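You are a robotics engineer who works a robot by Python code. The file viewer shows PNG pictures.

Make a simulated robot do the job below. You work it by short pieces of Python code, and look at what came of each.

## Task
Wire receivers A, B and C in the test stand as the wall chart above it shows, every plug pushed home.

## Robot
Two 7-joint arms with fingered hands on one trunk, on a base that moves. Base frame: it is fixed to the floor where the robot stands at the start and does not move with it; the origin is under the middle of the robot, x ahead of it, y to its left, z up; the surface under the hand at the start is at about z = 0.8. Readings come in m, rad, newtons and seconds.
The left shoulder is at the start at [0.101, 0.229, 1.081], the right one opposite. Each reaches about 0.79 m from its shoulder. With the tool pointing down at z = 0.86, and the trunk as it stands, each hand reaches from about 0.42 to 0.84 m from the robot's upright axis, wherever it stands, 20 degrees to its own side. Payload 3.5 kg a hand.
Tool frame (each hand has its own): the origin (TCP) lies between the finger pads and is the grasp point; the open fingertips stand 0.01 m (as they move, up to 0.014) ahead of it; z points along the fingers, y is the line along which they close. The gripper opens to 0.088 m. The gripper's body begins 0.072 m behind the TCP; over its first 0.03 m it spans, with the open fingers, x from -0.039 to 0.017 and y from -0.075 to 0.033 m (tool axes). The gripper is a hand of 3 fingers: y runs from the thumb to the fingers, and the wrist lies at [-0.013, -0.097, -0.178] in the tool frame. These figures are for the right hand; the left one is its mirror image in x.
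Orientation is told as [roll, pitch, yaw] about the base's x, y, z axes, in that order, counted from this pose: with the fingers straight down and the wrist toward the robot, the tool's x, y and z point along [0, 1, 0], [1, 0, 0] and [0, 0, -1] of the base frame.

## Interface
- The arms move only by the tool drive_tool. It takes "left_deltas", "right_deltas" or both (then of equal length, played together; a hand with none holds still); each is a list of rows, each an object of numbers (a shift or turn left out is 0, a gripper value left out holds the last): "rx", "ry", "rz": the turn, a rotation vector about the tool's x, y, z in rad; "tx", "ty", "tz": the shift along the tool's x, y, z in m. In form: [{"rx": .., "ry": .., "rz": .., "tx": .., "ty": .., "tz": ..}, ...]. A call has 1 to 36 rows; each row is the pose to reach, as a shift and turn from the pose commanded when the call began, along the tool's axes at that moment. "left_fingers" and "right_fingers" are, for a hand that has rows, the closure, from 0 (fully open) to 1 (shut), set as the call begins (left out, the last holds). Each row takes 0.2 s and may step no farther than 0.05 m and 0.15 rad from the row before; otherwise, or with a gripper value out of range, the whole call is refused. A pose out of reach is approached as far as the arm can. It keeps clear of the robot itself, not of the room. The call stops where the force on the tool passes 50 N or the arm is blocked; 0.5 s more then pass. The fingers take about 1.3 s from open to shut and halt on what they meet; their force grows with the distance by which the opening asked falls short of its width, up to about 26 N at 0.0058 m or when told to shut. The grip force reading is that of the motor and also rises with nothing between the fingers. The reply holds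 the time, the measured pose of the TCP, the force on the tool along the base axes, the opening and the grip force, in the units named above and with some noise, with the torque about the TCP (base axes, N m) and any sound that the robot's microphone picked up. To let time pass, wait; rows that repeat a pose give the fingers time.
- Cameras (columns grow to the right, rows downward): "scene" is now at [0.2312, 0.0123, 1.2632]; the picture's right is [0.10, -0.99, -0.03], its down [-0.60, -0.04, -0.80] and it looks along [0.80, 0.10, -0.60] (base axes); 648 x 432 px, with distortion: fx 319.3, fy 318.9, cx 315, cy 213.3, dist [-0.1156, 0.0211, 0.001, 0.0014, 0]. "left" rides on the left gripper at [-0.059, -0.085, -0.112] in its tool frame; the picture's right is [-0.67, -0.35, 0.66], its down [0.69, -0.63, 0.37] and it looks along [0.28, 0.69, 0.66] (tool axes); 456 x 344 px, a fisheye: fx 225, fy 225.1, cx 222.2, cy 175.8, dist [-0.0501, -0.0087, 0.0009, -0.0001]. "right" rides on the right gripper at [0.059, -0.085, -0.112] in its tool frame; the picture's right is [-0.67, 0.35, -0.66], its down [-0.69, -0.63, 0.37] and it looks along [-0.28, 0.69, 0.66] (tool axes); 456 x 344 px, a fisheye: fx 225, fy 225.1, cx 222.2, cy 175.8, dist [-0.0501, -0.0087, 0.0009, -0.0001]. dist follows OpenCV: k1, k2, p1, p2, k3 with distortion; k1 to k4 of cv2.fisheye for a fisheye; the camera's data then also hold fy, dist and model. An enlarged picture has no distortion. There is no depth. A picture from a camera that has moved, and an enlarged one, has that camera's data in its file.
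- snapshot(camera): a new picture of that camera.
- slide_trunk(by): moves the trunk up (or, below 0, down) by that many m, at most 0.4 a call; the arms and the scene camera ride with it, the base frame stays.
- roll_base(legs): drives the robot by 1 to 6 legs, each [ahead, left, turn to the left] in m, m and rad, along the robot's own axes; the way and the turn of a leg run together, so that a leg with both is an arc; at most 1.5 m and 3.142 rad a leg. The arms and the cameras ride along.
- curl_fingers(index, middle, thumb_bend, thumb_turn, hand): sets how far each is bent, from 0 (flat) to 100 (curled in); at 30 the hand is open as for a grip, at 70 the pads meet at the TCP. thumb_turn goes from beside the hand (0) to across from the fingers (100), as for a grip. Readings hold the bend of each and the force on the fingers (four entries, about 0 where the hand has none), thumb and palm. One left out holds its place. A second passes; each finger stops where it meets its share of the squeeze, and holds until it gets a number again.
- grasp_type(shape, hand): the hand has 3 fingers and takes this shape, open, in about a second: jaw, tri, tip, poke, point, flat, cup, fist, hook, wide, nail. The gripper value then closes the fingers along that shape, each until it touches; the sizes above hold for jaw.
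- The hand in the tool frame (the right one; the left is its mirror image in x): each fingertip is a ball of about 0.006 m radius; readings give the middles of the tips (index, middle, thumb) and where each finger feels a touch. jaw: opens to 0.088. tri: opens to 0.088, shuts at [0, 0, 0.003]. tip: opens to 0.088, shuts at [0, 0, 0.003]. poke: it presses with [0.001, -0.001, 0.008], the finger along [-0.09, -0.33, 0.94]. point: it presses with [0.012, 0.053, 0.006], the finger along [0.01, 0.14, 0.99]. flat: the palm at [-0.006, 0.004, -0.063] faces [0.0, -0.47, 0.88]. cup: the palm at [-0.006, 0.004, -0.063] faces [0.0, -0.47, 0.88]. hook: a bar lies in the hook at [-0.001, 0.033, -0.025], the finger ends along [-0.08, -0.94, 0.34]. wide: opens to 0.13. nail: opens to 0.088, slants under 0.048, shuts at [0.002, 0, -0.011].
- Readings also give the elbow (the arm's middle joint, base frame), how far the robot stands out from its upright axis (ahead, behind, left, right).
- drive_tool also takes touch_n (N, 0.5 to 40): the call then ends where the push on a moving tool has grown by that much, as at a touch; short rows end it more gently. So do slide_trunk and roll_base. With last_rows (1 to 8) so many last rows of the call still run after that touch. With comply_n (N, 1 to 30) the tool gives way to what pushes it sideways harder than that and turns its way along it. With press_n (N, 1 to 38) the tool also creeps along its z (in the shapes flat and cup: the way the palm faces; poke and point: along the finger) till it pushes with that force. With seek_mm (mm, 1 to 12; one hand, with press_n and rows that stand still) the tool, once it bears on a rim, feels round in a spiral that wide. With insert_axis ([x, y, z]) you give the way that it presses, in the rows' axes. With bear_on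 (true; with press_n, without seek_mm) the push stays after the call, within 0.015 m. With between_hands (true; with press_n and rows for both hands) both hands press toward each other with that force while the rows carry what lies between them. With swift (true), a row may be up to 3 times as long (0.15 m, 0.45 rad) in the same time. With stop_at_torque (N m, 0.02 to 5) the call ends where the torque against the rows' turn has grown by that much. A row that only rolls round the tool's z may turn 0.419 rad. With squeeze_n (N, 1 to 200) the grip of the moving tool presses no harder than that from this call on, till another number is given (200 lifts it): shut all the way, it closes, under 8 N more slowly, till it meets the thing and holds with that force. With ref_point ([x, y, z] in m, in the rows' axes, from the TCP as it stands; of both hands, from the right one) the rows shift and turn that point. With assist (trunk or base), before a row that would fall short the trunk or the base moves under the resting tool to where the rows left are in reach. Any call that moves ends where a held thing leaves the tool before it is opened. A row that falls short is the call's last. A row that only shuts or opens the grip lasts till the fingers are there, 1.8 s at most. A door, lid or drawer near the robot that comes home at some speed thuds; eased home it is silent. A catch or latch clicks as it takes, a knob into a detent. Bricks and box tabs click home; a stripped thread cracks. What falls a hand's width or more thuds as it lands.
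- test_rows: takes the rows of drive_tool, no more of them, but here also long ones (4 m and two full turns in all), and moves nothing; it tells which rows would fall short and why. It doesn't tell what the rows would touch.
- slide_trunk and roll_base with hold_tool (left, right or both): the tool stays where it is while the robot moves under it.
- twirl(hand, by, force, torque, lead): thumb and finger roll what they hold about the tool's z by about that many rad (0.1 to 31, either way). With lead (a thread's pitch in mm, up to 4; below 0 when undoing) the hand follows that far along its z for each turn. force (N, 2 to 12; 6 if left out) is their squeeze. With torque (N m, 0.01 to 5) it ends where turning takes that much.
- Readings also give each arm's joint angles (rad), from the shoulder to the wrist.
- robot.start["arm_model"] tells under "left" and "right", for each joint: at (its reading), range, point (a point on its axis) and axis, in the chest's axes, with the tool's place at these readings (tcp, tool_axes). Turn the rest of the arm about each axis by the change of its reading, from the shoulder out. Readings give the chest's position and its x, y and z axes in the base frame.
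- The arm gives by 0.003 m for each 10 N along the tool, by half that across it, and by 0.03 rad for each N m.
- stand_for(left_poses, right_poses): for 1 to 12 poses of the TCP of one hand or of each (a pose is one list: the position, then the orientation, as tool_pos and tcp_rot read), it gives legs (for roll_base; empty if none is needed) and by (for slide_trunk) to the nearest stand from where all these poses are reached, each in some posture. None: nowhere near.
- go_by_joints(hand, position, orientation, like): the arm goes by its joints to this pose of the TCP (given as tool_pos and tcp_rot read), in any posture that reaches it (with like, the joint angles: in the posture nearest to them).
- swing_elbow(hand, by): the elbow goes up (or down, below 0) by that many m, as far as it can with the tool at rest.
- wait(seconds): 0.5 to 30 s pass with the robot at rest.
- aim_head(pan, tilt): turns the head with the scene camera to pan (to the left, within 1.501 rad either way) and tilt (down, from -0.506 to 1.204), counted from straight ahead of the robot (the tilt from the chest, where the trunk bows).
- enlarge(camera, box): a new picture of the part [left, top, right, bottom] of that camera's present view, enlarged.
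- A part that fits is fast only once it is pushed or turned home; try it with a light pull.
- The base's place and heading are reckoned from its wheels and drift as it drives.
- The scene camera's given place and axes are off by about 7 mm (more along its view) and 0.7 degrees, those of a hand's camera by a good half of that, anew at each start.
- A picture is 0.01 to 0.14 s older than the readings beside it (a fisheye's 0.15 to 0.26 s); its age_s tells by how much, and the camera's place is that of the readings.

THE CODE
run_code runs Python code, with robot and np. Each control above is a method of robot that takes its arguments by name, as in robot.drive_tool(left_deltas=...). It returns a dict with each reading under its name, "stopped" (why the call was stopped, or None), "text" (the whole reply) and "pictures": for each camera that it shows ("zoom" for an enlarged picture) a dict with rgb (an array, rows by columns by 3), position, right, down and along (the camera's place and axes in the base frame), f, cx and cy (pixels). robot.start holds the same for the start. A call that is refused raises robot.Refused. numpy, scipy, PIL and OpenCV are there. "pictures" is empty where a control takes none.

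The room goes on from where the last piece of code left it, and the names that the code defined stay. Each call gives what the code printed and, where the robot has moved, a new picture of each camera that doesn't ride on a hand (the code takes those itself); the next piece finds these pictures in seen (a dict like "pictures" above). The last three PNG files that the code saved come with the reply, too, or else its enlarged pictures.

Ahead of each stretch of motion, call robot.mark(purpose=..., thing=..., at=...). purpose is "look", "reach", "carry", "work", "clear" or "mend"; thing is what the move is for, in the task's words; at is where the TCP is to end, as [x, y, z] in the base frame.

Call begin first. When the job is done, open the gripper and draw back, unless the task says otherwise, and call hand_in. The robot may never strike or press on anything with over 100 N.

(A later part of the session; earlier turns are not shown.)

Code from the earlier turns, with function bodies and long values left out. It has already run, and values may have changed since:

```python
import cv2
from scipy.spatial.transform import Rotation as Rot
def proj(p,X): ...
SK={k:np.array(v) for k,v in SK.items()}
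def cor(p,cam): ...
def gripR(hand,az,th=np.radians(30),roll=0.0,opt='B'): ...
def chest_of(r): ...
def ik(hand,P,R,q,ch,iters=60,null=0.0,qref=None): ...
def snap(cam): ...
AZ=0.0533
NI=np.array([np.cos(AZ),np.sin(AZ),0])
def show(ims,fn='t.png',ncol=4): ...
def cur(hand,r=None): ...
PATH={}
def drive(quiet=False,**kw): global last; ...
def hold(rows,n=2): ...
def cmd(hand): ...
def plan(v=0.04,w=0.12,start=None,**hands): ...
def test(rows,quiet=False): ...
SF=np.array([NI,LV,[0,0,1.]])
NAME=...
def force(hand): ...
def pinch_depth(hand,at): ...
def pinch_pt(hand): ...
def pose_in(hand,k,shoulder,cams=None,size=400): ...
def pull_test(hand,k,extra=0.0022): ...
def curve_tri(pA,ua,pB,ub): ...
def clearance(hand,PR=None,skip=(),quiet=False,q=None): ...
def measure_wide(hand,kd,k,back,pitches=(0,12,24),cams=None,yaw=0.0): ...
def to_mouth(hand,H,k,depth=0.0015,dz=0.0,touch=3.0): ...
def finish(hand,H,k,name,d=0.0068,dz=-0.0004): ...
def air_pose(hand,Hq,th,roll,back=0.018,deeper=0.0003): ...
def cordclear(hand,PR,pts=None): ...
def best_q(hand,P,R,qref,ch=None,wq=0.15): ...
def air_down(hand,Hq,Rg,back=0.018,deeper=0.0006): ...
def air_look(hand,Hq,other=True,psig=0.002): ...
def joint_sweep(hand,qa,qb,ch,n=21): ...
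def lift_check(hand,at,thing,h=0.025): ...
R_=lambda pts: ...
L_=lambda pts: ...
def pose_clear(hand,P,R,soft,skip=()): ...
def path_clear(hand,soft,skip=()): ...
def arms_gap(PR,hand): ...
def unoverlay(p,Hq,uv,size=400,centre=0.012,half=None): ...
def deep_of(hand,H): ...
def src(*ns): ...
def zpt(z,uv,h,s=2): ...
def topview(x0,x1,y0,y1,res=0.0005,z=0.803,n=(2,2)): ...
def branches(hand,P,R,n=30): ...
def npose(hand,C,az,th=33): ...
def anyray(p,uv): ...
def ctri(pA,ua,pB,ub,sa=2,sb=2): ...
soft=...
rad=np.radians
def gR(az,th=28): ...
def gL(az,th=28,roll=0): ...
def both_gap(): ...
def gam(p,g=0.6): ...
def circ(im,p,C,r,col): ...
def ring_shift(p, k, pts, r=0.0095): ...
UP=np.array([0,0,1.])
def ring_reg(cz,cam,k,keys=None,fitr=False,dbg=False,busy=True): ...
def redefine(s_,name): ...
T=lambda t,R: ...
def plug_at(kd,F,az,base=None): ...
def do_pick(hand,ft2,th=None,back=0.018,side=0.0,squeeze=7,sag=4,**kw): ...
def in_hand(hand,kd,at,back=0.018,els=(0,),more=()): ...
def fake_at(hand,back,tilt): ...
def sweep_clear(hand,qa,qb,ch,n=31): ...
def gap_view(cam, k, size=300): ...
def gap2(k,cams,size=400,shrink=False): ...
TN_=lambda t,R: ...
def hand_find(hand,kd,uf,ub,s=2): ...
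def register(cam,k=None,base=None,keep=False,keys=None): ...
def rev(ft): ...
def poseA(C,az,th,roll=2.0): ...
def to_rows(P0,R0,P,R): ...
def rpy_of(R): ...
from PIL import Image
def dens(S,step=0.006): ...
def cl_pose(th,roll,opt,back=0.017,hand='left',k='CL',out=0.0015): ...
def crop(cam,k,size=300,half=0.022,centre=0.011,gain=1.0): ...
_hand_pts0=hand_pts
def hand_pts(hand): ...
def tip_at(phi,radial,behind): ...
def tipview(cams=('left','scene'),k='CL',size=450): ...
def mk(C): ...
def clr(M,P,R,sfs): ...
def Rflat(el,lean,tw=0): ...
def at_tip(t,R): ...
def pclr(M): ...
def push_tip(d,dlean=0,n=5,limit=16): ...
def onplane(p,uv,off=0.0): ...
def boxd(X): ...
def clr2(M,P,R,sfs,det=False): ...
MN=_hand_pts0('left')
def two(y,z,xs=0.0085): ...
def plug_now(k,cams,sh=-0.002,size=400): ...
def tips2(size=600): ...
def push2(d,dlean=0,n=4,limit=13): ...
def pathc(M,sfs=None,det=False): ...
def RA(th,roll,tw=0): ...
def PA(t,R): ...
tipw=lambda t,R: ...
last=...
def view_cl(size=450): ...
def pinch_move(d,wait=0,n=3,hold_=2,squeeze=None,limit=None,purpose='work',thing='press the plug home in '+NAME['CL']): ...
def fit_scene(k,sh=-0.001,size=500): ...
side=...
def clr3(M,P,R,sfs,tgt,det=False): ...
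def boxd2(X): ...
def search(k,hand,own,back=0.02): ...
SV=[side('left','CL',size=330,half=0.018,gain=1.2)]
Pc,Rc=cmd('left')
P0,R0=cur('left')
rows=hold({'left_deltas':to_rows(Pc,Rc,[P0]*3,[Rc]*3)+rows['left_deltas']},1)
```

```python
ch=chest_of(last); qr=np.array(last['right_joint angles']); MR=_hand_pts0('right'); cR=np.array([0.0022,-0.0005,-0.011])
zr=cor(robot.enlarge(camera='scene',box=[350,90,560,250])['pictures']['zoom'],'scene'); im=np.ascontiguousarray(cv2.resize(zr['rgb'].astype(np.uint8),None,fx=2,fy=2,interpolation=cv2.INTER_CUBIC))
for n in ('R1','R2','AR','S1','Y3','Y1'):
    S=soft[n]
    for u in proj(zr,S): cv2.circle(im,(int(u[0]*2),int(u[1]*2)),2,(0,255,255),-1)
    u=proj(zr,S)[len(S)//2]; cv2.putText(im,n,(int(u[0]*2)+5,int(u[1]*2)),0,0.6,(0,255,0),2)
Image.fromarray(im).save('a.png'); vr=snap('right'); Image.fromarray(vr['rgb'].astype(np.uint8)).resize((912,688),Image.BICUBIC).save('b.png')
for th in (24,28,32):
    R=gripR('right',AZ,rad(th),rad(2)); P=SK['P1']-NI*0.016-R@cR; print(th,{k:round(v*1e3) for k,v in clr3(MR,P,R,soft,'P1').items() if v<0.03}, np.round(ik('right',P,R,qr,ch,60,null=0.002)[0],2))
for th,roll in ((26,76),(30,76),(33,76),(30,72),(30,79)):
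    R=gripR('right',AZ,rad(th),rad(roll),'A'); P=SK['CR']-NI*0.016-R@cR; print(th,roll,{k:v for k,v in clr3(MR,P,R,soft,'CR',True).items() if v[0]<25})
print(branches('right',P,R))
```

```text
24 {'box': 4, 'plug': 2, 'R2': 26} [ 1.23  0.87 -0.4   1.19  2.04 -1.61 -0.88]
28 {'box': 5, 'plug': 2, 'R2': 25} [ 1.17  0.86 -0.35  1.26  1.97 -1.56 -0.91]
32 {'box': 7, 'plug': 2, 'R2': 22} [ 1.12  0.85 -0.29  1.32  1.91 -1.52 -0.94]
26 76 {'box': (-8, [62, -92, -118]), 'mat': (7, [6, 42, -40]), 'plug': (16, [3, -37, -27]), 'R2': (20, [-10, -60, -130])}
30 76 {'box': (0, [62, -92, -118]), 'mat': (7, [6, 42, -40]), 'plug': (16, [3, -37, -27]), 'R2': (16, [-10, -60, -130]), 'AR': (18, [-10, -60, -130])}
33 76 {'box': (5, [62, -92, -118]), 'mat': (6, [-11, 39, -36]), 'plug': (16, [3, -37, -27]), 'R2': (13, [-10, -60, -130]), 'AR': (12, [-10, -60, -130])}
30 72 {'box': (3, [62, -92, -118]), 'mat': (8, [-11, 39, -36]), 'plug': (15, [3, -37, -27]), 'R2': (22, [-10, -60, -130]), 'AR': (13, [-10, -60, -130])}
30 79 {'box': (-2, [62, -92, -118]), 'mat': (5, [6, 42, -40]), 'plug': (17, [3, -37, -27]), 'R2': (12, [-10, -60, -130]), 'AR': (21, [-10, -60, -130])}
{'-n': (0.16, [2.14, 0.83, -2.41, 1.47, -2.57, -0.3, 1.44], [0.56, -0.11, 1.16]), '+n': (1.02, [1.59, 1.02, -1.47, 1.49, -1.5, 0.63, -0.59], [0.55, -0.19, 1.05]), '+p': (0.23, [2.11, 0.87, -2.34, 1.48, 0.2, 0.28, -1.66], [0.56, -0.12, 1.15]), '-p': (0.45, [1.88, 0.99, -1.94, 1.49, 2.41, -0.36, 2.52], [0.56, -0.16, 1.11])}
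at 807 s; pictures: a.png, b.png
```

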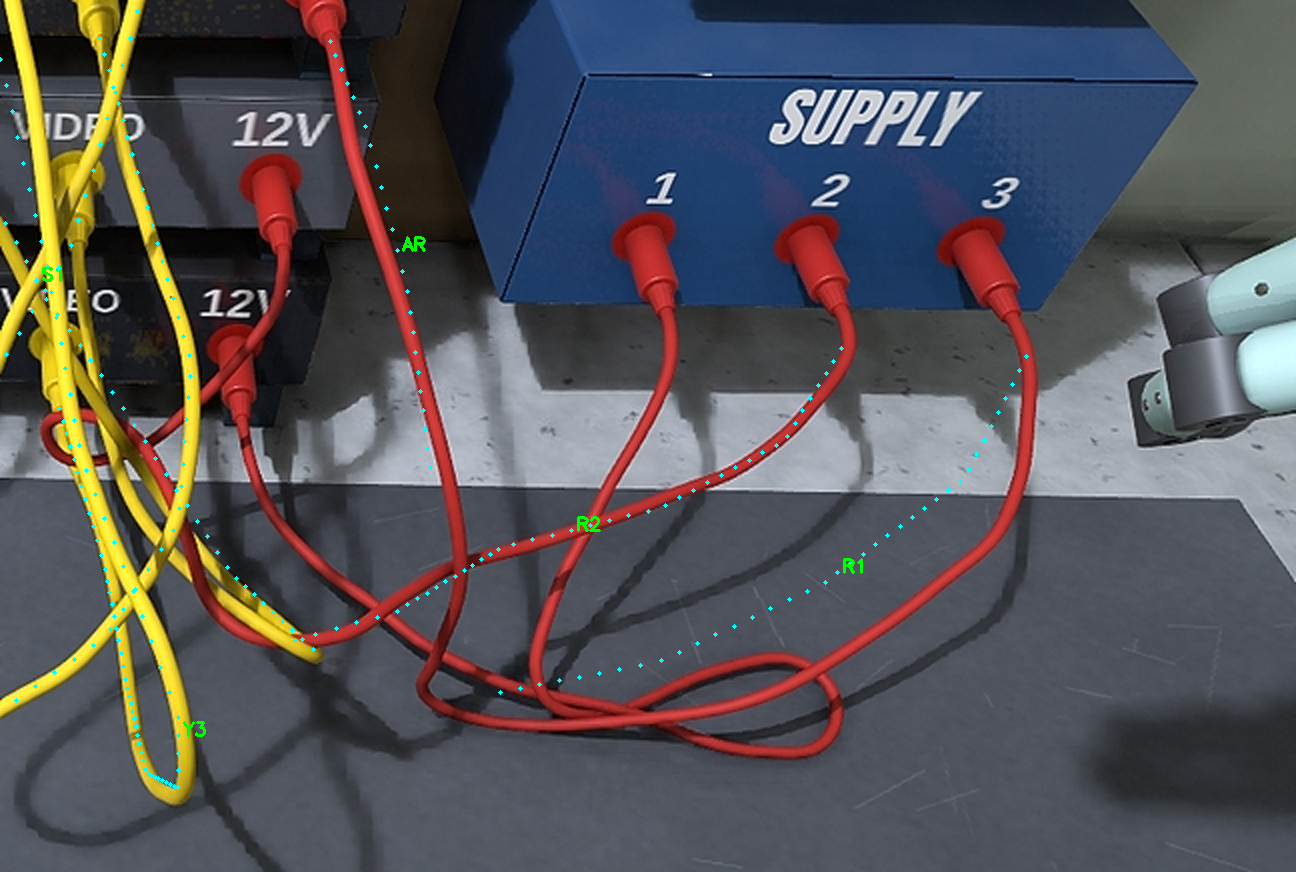

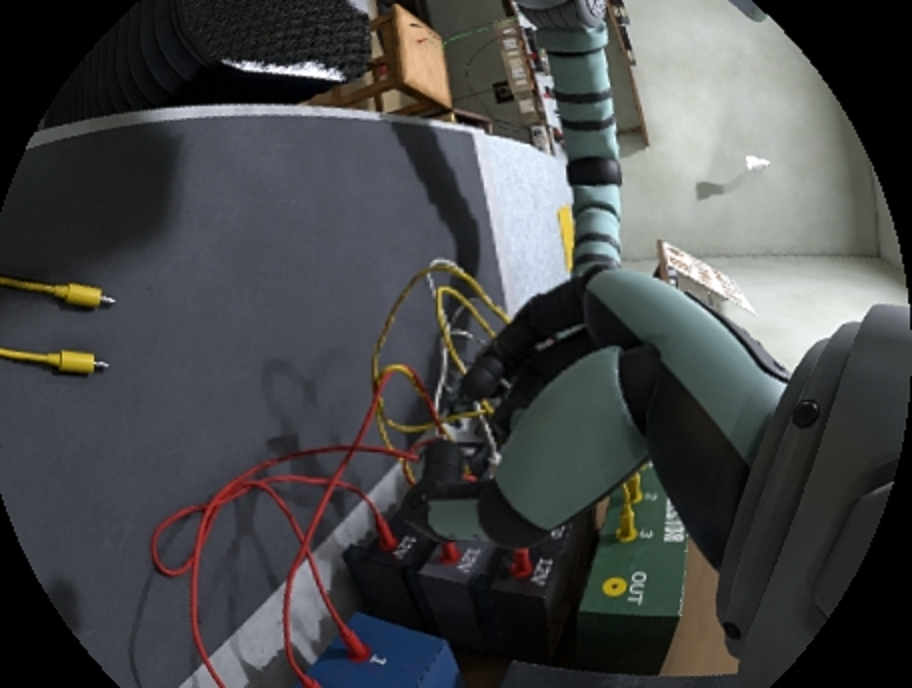

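```python
for n,u in dict(P_tl=(585,75),P_bl=(503,300),B_tr=(378,98),B_br=(347,232),C_br=(305,382)).items(): print(n,np.round(SF@(onplane(zr,np.array(u)/2,0.001)-SK['CL'])*1e3))
Rg=gripR('right',AZ,rad(29),rad(-8)); Pg=SK['P1']-NI*0.0190-UP*0.0016-Rg@cR
wps=[(np.array((0.75,-0.012,0.985)),gripR('right',AZ+rad(6),rad(28),rad(-4))),(Pg-Rg[:,2]*0.028,Rg),(Pg,Rg)]
rows=hold(plan(v=0.03,w=0.1,right=wps),2)
def pathr(tgt,M=None,hand='right',sfs=None):
    out={}
    for i,(P,R) in enumerate(zip(*PATH[hand])):
        for k,v in clr3(M or (MR if hand=='right' else MN),P,R,sfs or soft,tgt).items(): out[k]=min(out.get(k,999),round(v*1e3))
    return {k:v for k,v in out.items() if v<40 or k in('box','plug','mat')}
pc=pathr('P1'); print(len(rows['right_deltas']),pc); clearance('right',skip=('P1',))
def view_k(hand,k,size=450):
    P,R=cur(hand); Ts=P+np.array(last[hand+'_fingertips'])[[0,2]]@R.T; ims=[]
    for cam in ('scene',hand):
        cz=register(cam,k); b=cz(SK[k],raw=True); L=np.linalg.norm(SK[k]-np.array(b['position'])); C=SK[k]-NI*0.02
        p=cz(C,max(0.04*b['f']/L,44)); u=proj(p,np.array([C]))[0]; h=0.034*p['f']/L; s=size/(2*h)
        M=np.float32([[s,0,-(u[0]-h)*s],[0,s,-(u[1]-h)*s]]); im=cv2.warpAffine(np.clip(p['rgb']*1.3,0,255).astype(np.uint8),M,(size,size),flags=cv2.INTER_CUBIC)
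        for T in Ts:
            ut=proj(p,np.array([T]))[0]; c=((ut[0]-u[0]+h)*s,(ut[1]-u[1]+h)*s); rr=0.0055*p['f']/np.linalg.norm(T-np.array(p['position']))*s
            for t in np.linspace(0,6.28,24): cv2.circle(im,(int(c[0]+rr*np.cos(t)),int(c[1]+rr*np.sin(t))),1,(255,0,255),-1)
        ims.append(im)
    print('tips rel socket',np.round((Ts-SK[k])@SF.T*1e3,1).tolist(),last[hand+'_finger forces'],last.get(hand+'_touch')); return ims
if min(pc['box'],pc['plug'])>=3 and test(rows):
    robot.mark(purpose='mend',thing='red plug in SUPPLY 1, press it home again',at=Pg.tolist())
    r=drive(**rows,right_fingers=0.77); CAMSEL=['right','scene']; ims=view_k('right','P1'); H=pose_in('right','P1',-0.001); show(ims+H['ims'],ncol=2)
```

```text
P_tl [   1. -221.  109.]
P_bl [   1. -222.   21.]
B_tr [   1. -159.  100.]
B_br [   1. -161.   49.]
C_br [   1. -160.  -18.]
13 {'box': 9, 'mat': 89, 'plug': 5, 'R2': 25}
right clear {'table': (0.093, 10, 7), 'panel': (0.011, 10, 8), 'plug': (0.009, 10, (8, 'P2'))} ik err 0.0 q end [ 1.21  0.88 -0.43  1.33  1.87 -1.61 -0.83]
{'right_deltas': 13} every row is in reach
t=809.9 stopped=None
 L P[0.8066, 0.2721, 0.8733] rot[-0.373, 1.279, 1.636] F[0.8, 0.4, 0.6] w=0.0227 g=0.1 q[1.48, 0.91, -1.12, 1.57, -1.9, 1.07, -0.6] el[0.52, 0.6, 1.02]
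 R P[0.8526, -0.0082, 0.8921] rot[-0.506, 0.139, 1.627] F[-0.2, -0.1, -0.6] w=0.0220 g=0.0 q[1.22, 0.91, -0.45, 1.35, 1.89, -1.59, -0.83] el[0.53, -0.2, 0.97]
 left_mean force: [-0.25, 0.01, -0.13] | right_mean force: [0.18, 0.08, 0.23] | right joints allow a turn about the tool's z of: [4.014, -3.316]
tips rel socket [[-19.1, 14.5, -1.7], [-19.5, -18.5, 3.4]] [0.1, 0.0, 0.1, 0.0, 0.1, 0.0] None
shoulder [-0.98  0.3  -0.01] tip [ 8.49 -0.02  0.59] yaw,pitch [-1.9  3.6] [52, 33] 0.89 sd [0.11 0.07 0.07] [0.2 0.2]
  pinch 18.1 behind shoulder; depth angles None
at 810 s; pictures: scene, t.png
```

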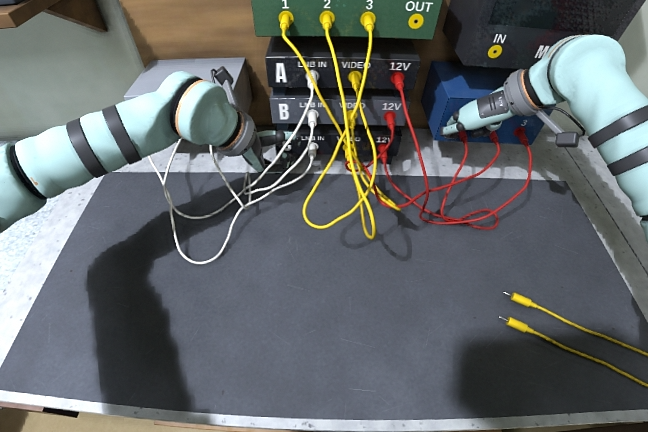

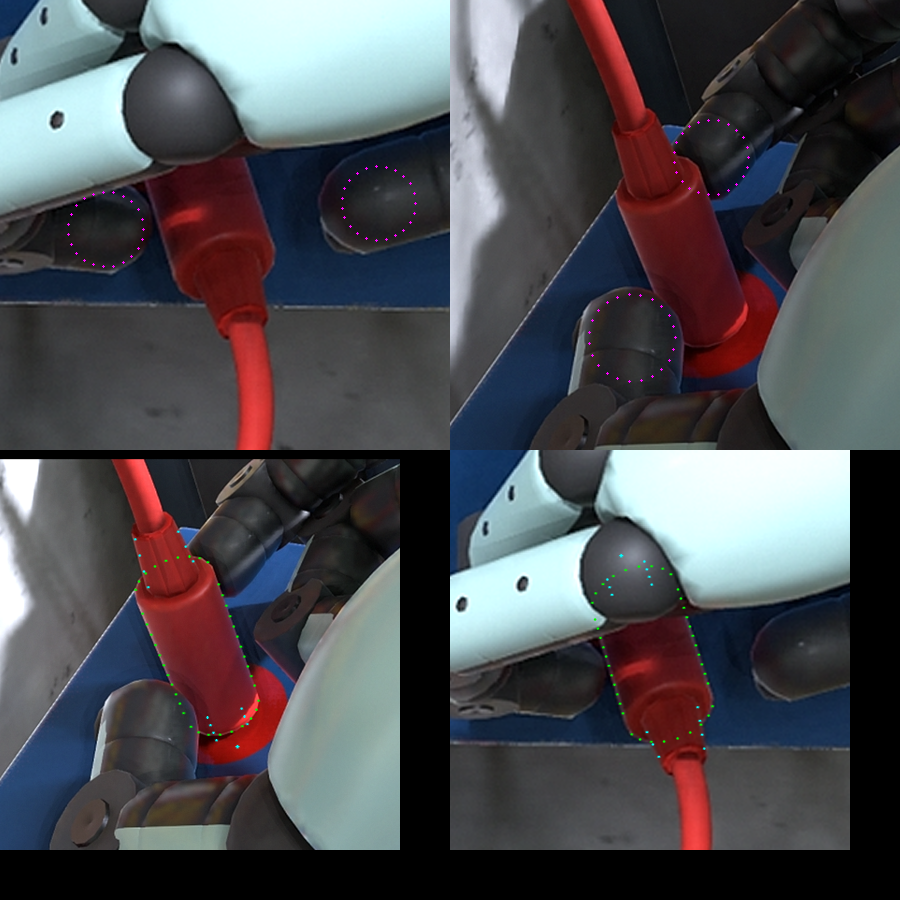

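```python
def pmove(hand,k,d,wait=0,n=3,hold_=2,squeeze=None,limit=None,purpose='work',thing=None,pre=None):
    Pc,Rc=cmd(hand); D=SF.T@(np.array(d)/1e3); Pw=Pc+(SF.T@(np.array(pre)/1e3) if pre is not None else 0)
    Ps=[Pw]*wait+[Pw+D*(i+1)/n for i in range(n)]; Ps+=[Ps[-1]]*hold_
    robot.mark(purpose=purpose,thing=thing or 'press the plug home in '+NAME[k],at=Ps[-1].tolist())
    kw={hand+'_deltas':to_rows(Pc,Rc,Ps,[Rc]*len(Ps))}
    if squeeze: kw.update({hand+'_fingers':1.0,'squeeze_n':squeeze})
    if limit: kw.update(touch_n=limit)
    r=drive(quiet=True,**kw)
    print(r['stopped'],'F',np.round(force(hand),1),'heard',r.get('heard'),'pinch',np.round(SF@(pinch_pt(hand)-SK[k])*1e3,1),pinch_depth(hand,cur(hand)[1].T@NI),r[hand+'_finger forces'])
pmove('right','P1',(2.0,-0.4,0.4),pre=(0,2.6,-2.3),wait=6,n=2,squeeze=20)
H=pose_in('right','P1',-0.001); show(H['ims'])
```

```text
None F [-3.1  0.2  0.2] heard None pinch [-18.9  -1.1  -1.5] [-25.0, -2.0] [13.7, 0.0, 0.0, 0.0, 14.2, 0.0]
shoulder [-1.32  0.51  0.76] tip [8.17 0.36 0.44] yaw,pitch [-0.9 -2. ] [32, 27] 0.93 sd [0.14 0.09 0.08] [0.3 0.2]
  pinch 17.5 behind shoulder; depth angles [-26.0, -2.0]
at 812 s; pictures: scene, t.png
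```

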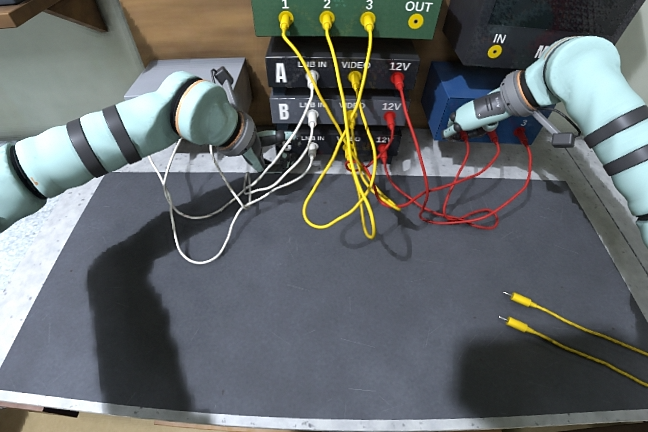

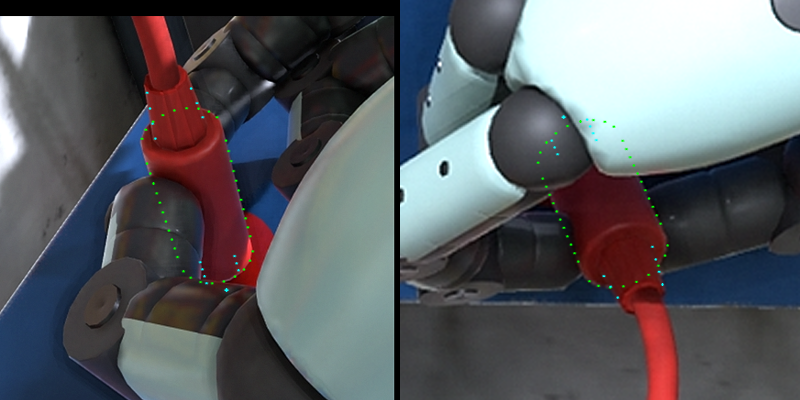

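```python
print(last['time'],np.round(force('right'),1))
pmove('right','P1',(7.0,-0.4,-0.8),wait=1,n=5,squeeze=24,limit=14)
H=pose_in('right','P1',-0.0003); show(H['ims'])
```

```text
812.4 [-3.1  0.2  0.2]
stopped in row 7 (right hand): the force on the tool changed by as much as was asked; the commanded pose now lies on the row's line, as far along as the tool got F [-3.8 -3.1 -0.7] heard None pinch [-16.   -0.5  -5.7] None [0.1, 0.0, 0.0, 0.0, 0.1, 0.0]
shoulder [-1.25  0.58  0.57] tip [ 8.2   0.41 -0.41] yaw,pitch [-1.1 -5.9] [27, 27] 0.78 sd [0.18 0.15 0.14] [0.4 0.4]
  pinch 14.0 behind shoulder; depth angles None
at 814 s; pictures: scene, t.png
```

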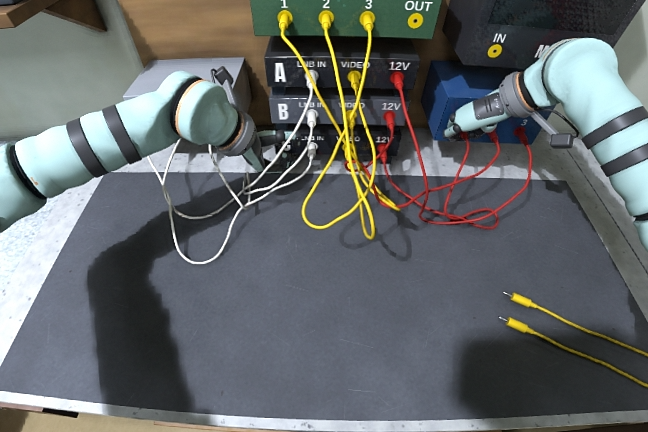

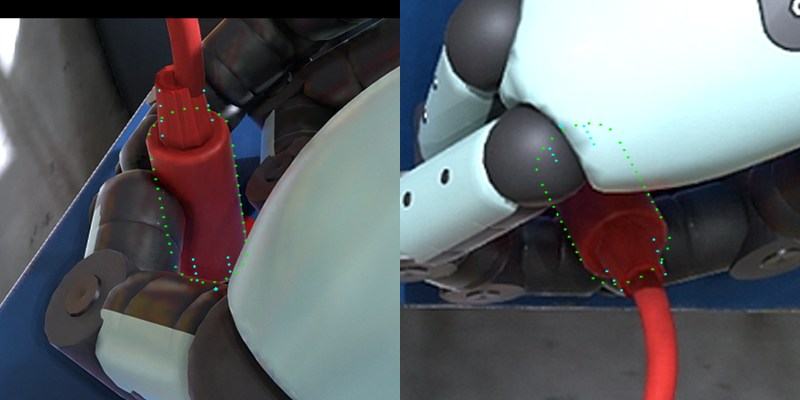

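```python
print(last['text'][:1500]); ims=view_k('right','P1'); H=pose_in('right','P1',-0.001); show(ims+H['ims'],ncol=2)
```

```text
time: 814.4
left_tool_pos: [0.8059, 0.2715, 0.8738]
left_tcp_rot: [-0.369, 1.278, 1.641]
left_contact_force: [0.1, -0.2, 0.2]
left_torque: [-0.02, 0.0, 0.0]
left_width: 0.0227
left_grip_force: 0.2
left_shape: nail
left_bend: [71.0, 93.0, 50.0, 100.0]
left_finger forces: [0.0, 0.0, 0.0, 0.1, 0.0, 0.0]
left_fingertips: [[-0.0017, 0.0166, -0.0106], [0.0073, -0.0023, -0.0395], [-0.0021, -0.0188, -0.0116]]
left_joint angles: [1.48, 0.911, -1.117, 1.566, -1.899, 1.073, -0.597]
left_elbow: [0.5172, 0.6014, 1.0191]
right_tool_pos: [0.8583, -0.0062, 0.8845]
right_tcp_rot: [-0.503, 0.139, 1.624]
right_contact_force: [-3.6, -3.3, -0.7]
right_torque: [0.02, -0.08, 0.01]
right_width: 0.0013
right_grip_force: 24.5
right_shape: nail
right_bend: [77.0, 100.0, 52.0, 100.0]
right_finger forces: [0.1, 0.0, 0.0, 0.0, 0.1, 0.0]
right_fingertips: [[0.0042, 0.0027, -0.0133], [-0.0069, -0.0021, -0.0495], [0.0038, -0.0049, -0.0135]]
right_joint angles: [1.216, 0.894, -0.454, 1.323, 1.874, -1.578, -0.846]
right_elbow: [0.5306, -0.1866, 0.969]
right joints allow a turn about the tool's z of: [4.014, -3.316]
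trunk travel left (down, up): [-0.137, 0.317]
robot x, y, heading: [0.1641, 0.2, 0.052]
stands out: [0.69, 0.259, 0.449, 0.484]
chest position: [0.2198, 0.1987, 1.0523]
chest axes: [[0.9622, 0.0504, -0.2675], [-0.0519, 0.9986, 0.0015], [0.2672, 0.0125, 0.9635]]
head pan, tilt: [0.04, 0.641]
stopped in row 7 (right hand): the force on the tool changed by as much as was asked; the commanded pose now l
tips rel socket [[-16.1, 3.2, -6.4], [-15.8, -4.3, -5.0]] [0.1, 0.0, 0.0, 0.0, 0.1, 0.0] None
shoulder [-1.15  0.59  0.51] tip [ 8.29  0.41 -0.47] yaw,pitch [-1.1 -5.9] [27, 27] 0.8 sd [0.18 0.15 0.14] [0.4 0.4]
  pinch 14.1 behind shoulder; depth angles None
at 814 s; pictures: t.png
```

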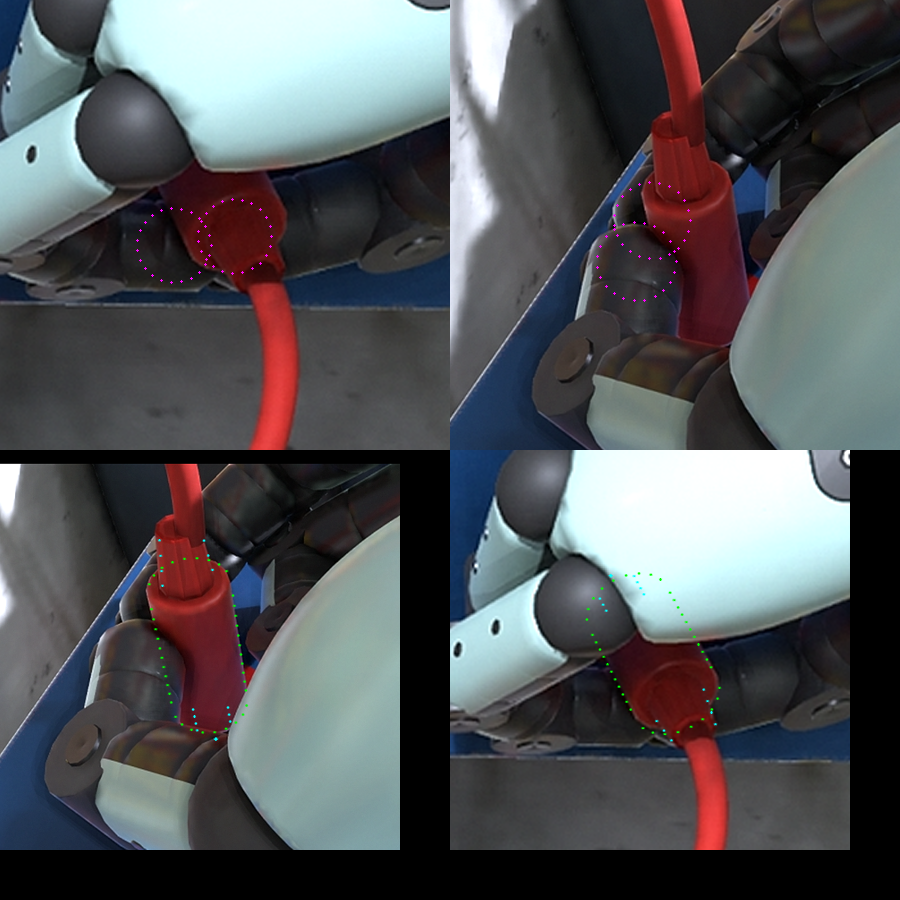

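```python
Pc,Rc=cmd('right'); P0,R0=cur('right'); Rg=gripR('right',AZ,rad(31),rad(-4))
Pg=SK['P1']+SF.T@np.array([-0.0200,0.0005,0.0003])-Rg@cR; P1_=P0-NI*0.003
dv=Rot.from_matrix(Rg@Rc.T).as_rotvec(); Ps=[P0-NI*0.002,P1_,P1_]+[P1_+(Pg-P1_)*f for f in (0.35,0.75,1,1,1)]; Rs=[Rc]*3+[Rot.from_rotvec(dv*f).as_matrix()@Rc for f in (0.35,0.75,1,1,1)]
print({k:round(v*1e3) for k,v in clr3(MR,Pg,Rg,soft,'P1').items() if v<0.03})
robot.mark(purpose='mend',thing='red plug in SUPPLY 1, grip it anew',at=Pg.tolist())
r=drive(quiet=True,right_deltas=to_rows(Pc,Rc,Ps,Rs),right_fingers=0.78); print(r['stopped'],np.round(force('right'),1))
ims=view_k('right','P1'); H=pose_in('right','P1',-0.001); show(ims+H['ims'],ncol=2)
```

```text
{'box': 11, 'plug': 4, 'R2': 23}
None [-0.4 -0.  -0.2]
tips rel socket [[-18.9, 14.9, -2.0], [-17.8, -18.1, 0.8]] [0.0, 0.0, 0.1, 0.1, 0.0, 0.0] None
shoulder [-1.18  0.67  0.58] tip [8.31 0.32 0.38] yaw,pitch [-2.1 -1.2] [51, 30] 0.94 sd [0.11 0.09 0.07] [0.2 0.2]
  pinch 17.0 behind shoulder; depth angles None
at 816 s; pictures: scene, t.png
```

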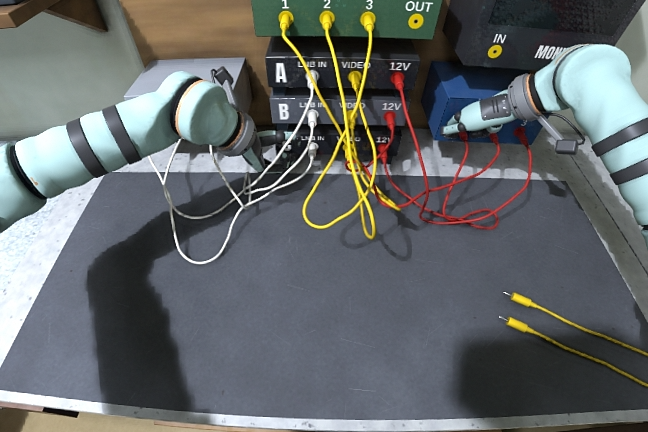

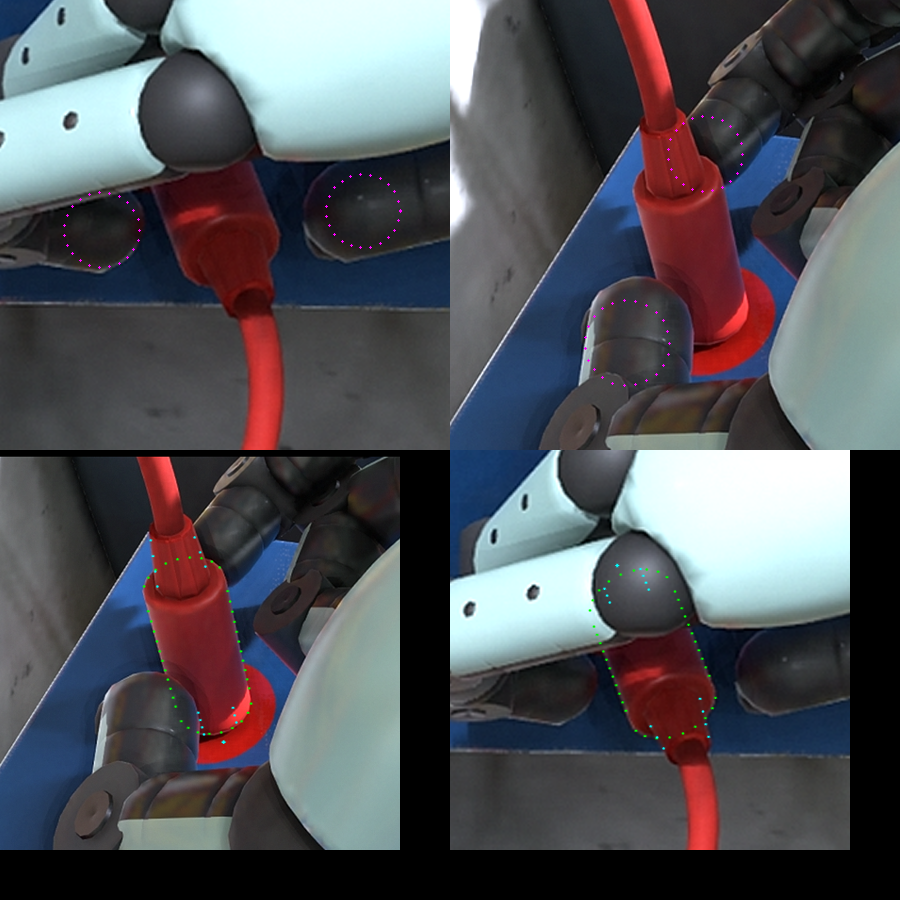

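```python
pmove('right','P1',(0.5,0,0),pre=(-0.8,2.0,1.9),wait=5,n=1,hold_=1,squeeze=14,purpose='mend',thing='red plug in SUPPLY 1, grip it anew')
H=pose_in('right','P1',-0.001); print(deep_of('right',H),last['right_fingertips'],last['right_touch']); show(view_k('right','P1')+H['ims'],ncol=2)
```

```text
None F [ 1.1 -2.   1.4] heard None pinch [-22.9  -1.7   1.7] [27.0, 39.0] [10.7, 0.0, 0.1, 0.0, 12.3, 0.0]
shoulder [-1.84 -0.26  0.33] tip [7.64 0.28 0.39] yaw,pitch [3.3 0.3] [33, 22] 0.93 sd [0.15 0.08 0.08] [0.2 0.2]
  pinch 21.1 behind shoulder; depth angles [27.0, 40.0]
-1.5 [[0.0085, 0.0064, -0.0116], [-0.0079, -0.0028, -0.047], [0.003, -0.0134, -0.0117]] [[0.0079, 0.0018, -0.0085], None, [0.0005, -0.0094, -0.0064]]
tips rel socket [[-25.2, 8.1, -0.5], [-20.7, -11.5, 3.9]] [10.7, 0.0, 0.1, 0.0, 12.3, 0.0] [[0.0079, 0.0018, -0.0085], None, [0.0005, -0.0094, -0.0064]]
at 818 s; pictures: scene, t.png
```

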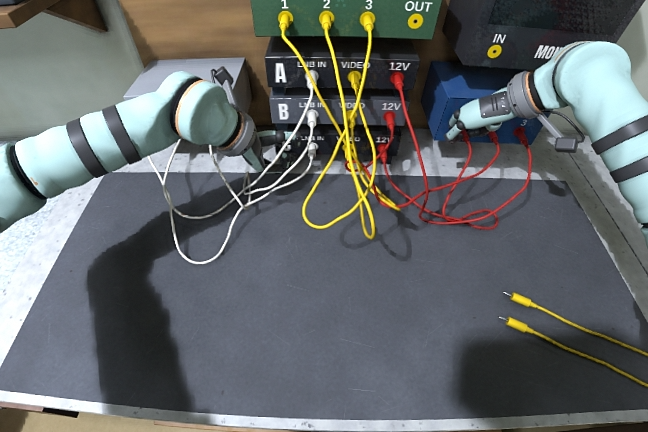

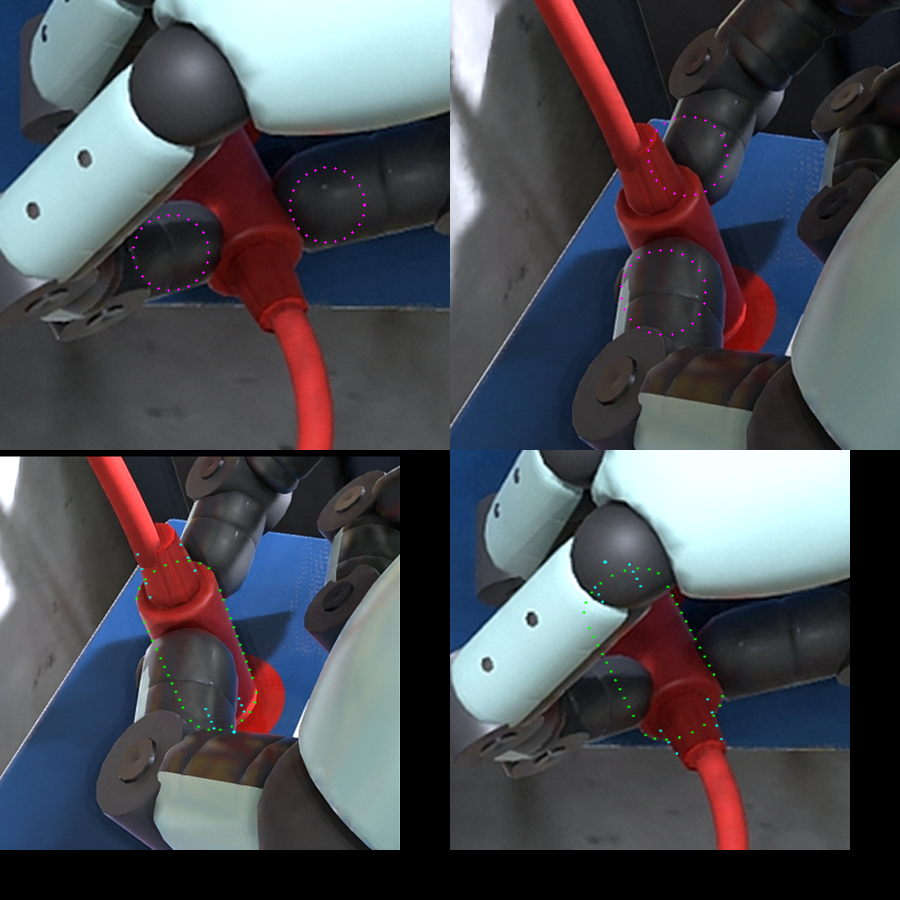

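```python
pmove('right','P1',(6.0,0.5,-0.4),pre=(0,0,-0.9),wait=1,n=4,squeeze=17)
H=pose_in('right','P1',-0.001); print(deep_of('right',H),last['right_fingertips']); show(H['ims'],ncol=2)
```

```text
None F [-11.9  -1.1   3.1] heard None pinch [-19.3   1.8   3. ] [48.0, 51.0] [16.5, 0.0, 0.1, 0.0, 18.0, 0.0]
shoulder [-0.62  0.93 -0.22] tip [8.87 0.65 0.22] yaw,pitch [-1.7  2.6] [36, 27] 0.73 sd [0.14 0.08 0.08] [0.2 0.2]
  pinch 18.5 behind shoulder; depth angles [50.0, 52.0]
-4.1 [[0.0027, 0.0069, -0.0115], [-0.0072, -0.0019, -0.0492], [0.004, -0.0127, -0.0116]]
at 820 s; pictures: scene, t.png
```

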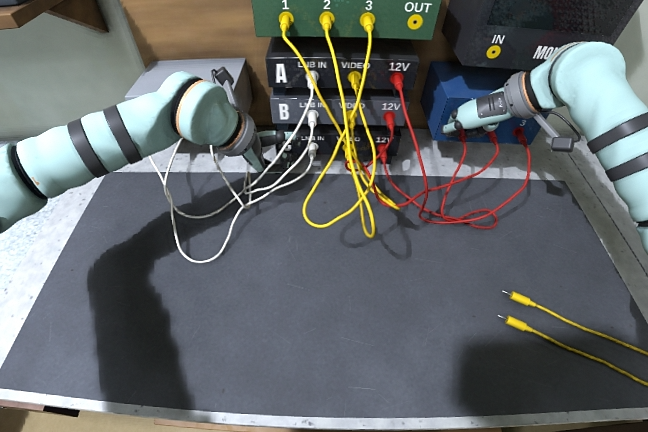

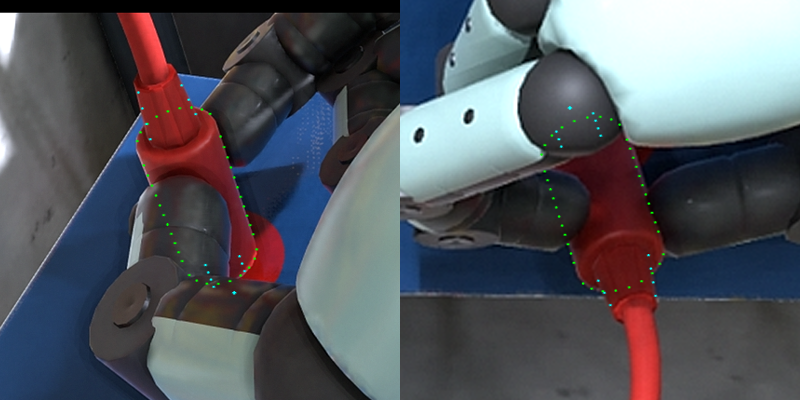

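```python
Pc,Rc=cmd('right'); P0,R0=cur('right'); print('cmd pinch',np.round(SF@(Pc+Rc@cR-SK['P1'])*1e3,1),'cur',np.round(SF@(P0+R0@cR-SK['P1'])*1e3,1))
Pg=SK['P1']+SF.T@np.array([-0.0185,0.0010,-0.0018])-Rc@cR; P1_=Pc-NI*0.0045
Ps=[P1_]*3+[(P1_+Pg)/2,Pg,Pg,Pg]
robot.mark(purpose='mend',thing='red plug in SUPPLY 1, grip it anew',at=Pg.tolist())
r=drive(quiet=True,right_deltas=to_rows(Pc,Rc,Ps,[Rc]*len(Ps)),right_fingers=0.80); print(r['stopped'],np.round(force('right'),1),'cur',np.round(SF@(cur('right')[0]+cur('right')[1]@cR-SK['P1'])*1e3,1))
ims=view_k('right','P1'); H=pose_in('right','P1',-0.001); print(deep_of('right',H)); show(ims+H['ims'],ncol=2); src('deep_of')
```

```text
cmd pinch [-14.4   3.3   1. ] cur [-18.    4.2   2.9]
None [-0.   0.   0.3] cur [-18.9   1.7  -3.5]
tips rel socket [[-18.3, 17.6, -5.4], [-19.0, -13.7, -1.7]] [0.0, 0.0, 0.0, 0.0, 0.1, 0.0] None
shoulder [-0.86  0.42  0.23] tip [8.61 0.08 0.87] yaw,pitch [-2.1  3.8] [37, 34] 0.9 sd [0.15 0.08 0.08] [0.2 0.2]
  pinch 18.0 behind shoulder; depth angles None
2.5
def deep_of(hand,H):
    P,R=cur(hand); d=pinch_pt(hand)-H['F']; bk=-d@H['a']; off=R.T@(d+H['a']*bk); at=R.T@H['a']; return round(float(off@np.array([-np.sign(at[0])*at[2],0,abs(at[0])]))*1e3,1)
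at 821 s; pictures: scene, t.png
```

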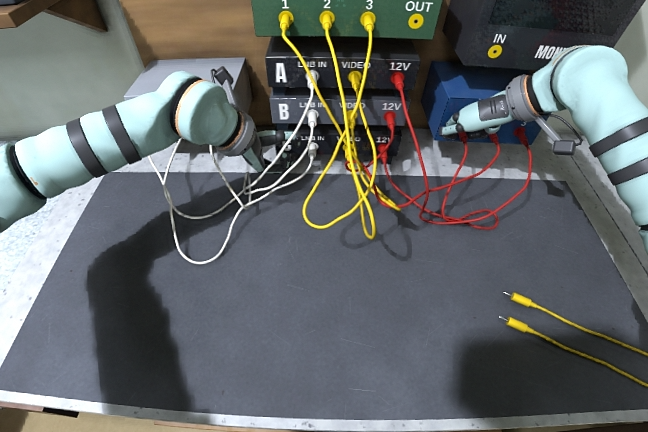

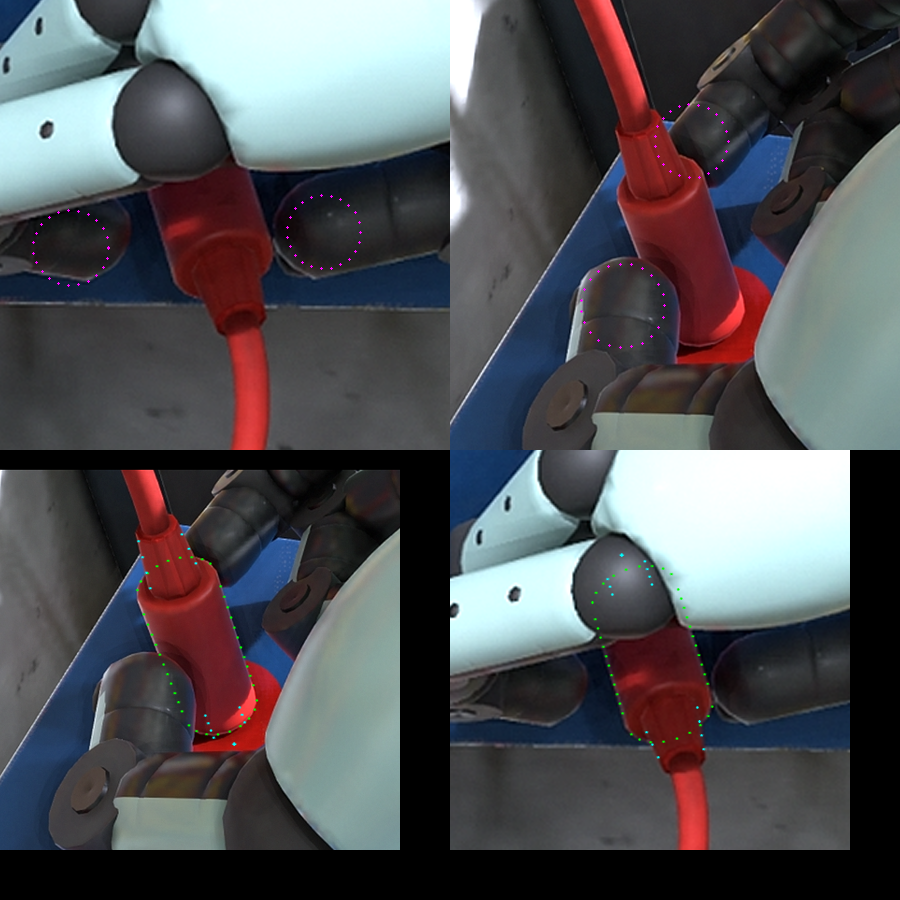

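```python
pmove('right','P1',(0.2,0,0),pre=(0,0,0.7),wait=5,n=1,hold_=1,squeeze=9,purpose='mend',thing='red plug in SUPPLY 1, grip it anew')
H=pose_in('right','P1',-0.001); print(deep_of('right',H),last['right_fingertips'],last['right_touch']); show(view_k('right','P1')+H['ims'],ncol=2)
```

```text
None F [-0.9  1.6  0.4] heard None pinch [-18.4  -0.1  -2.4] [-16.0, -10.0] [8.2, 0.0, 0.0, 0.0, 7.0, 0.0]
shoulder [-0.46  0.66  0.24] tip [9.04 0.83 0.3 ] yaw,pitch [1.  0.3] [32, 24] 0.95 sd [0.18 0.09 0.09] [0.3 0.3]
  pinch 18.0 behind shoulder; depth angles [-16.0, -10.0]
2.6 [[0.003, 0.008, -0.0104], [-0.0069, -0.0017, -0.0491], [0.002, -0.0115, -0.0113]] [[0.0026, 0.0036, -0.0116], None, [0.0019, -0.0074, -0.0121]]
tips rel socket [[-18.6, 9.6, -3.8], [-18.3, -9.8, -1.1]] [8.2, 0.0, 0.0, 0.0, 7.0, 0.0] [[0.0026, 0.0036, -0.0116], None, [0.0019, -0.0074, -0.0121]]
at 823 s; pictures: scene, t.png
```

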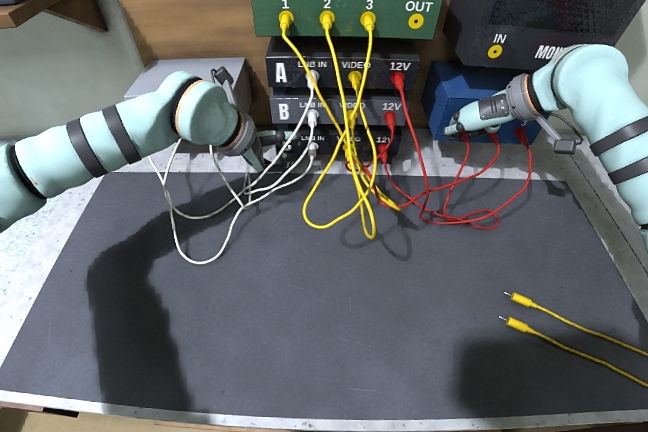

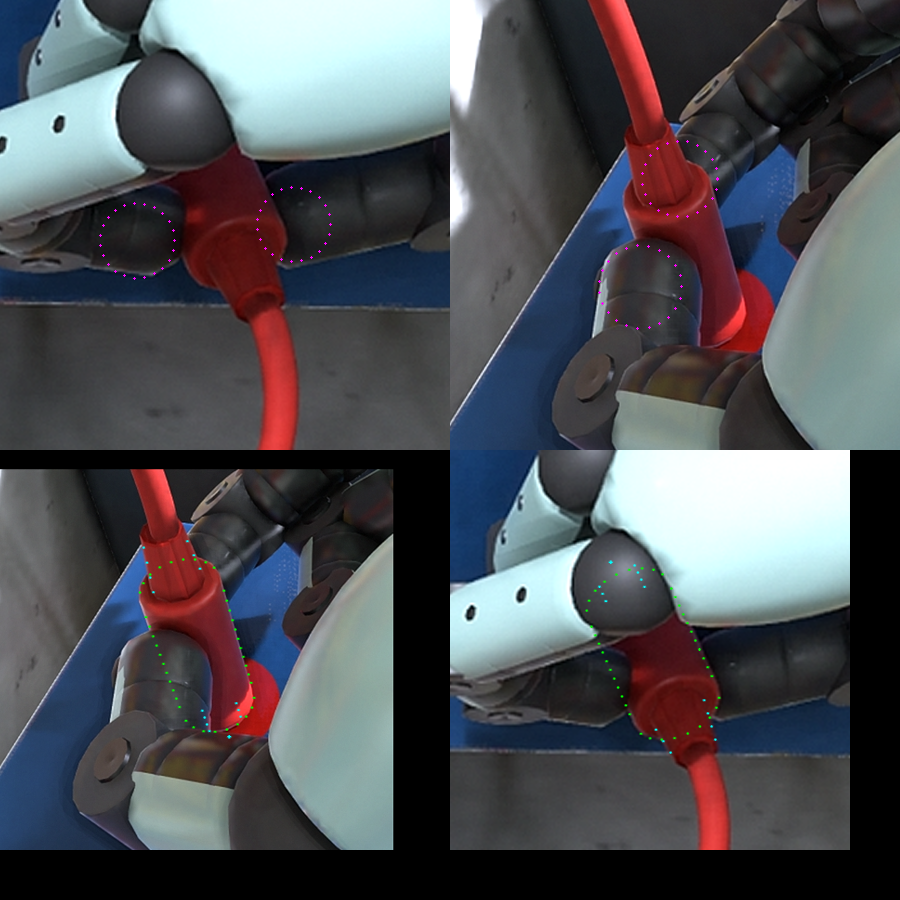

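```python
pmove('right','P1',(7.0,0.5,0.7),wait=0,n=5,squeeze=17)
H=pose_in('right','P1',-0.0002); show(H['ims'])
```

```text
None F [-14.3  -0.3  -1.9] heard None pinch [-17.4   0.6  -0.6] [4.0, -13.0] [17.2, 0.0, 0.1, 0.0, 17.0, 0.1]
shoulder [-0.53  0.33  0.83] tip [ 8.96 -0.01  0.71] yaw,pitch [-2.  -0.8] [29, 26] 0.98 sd [0.15 0.1  0.09] [0.3 0.2]
  pinch 16.9 behind shoulder; depth angles [3.0, -13.0]
at 825 s; pictures: scene, t.png
```

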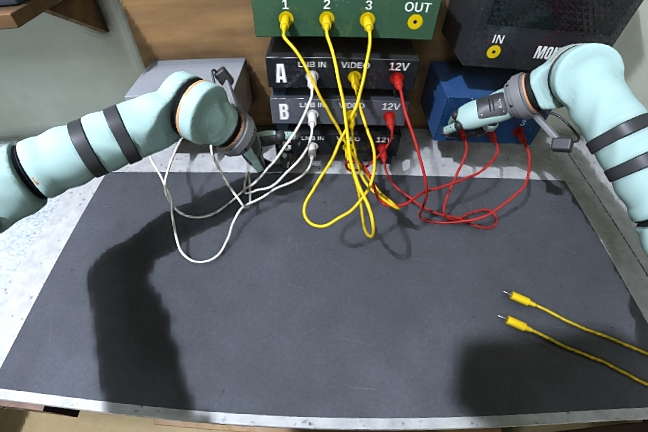

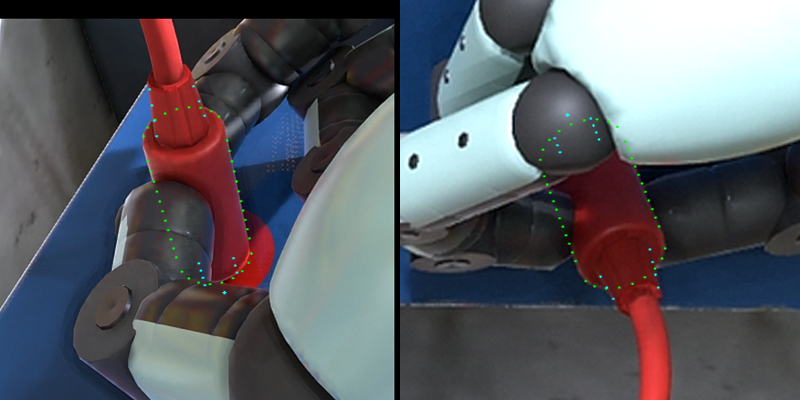

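```python
show([side('left',k,size=450,half=0.028,gain=1.5) for k in ('P1','P2')])
```

```text
at 825 s; pictures: t.png
```

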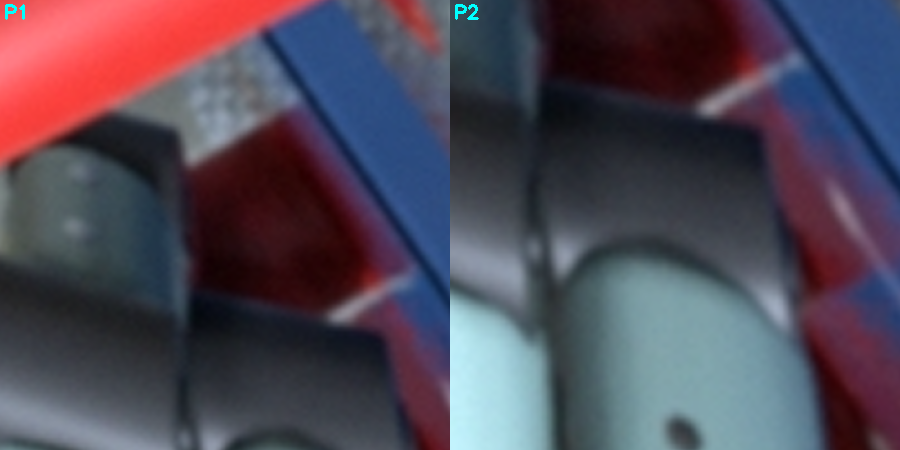

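```python
vr=snap('right'); vl=snap('left'); rc=cor(vr,'right'); lc=cor(vl,'left')
Image.fromarray(np.hstack([vr['rgb'],vl['rgb']]).astype(np.uint8)).resize((456*4,344*2),Image.BICUBIC).save('b.png')
im=np.ascontiguousarray(cv2.resize(vr['rgb'].astype(np.uint8),None,fx=3,fy=3,interpolation=cv2.INTER_CUBIC))
for n in ('R2','AR','S1','Y3','Y1'):
    S=soft[n]; U=proj(rc,S)
    for u in U[::2]: cv2.circle(im,(int(u[0]*3),int(u[1]*3)),2,(0,255,255),-1)
    u=U[len(S)//2]; cv2.putText(im,n,(int(u[0]*3)+5,int(u[1]*3)),0,0.6,(0,255,0),2)
Image.fromarray(im[:760,200:1368]).save('a.png')
```

```text
at 825 s; pictures: b.png, a.png
```

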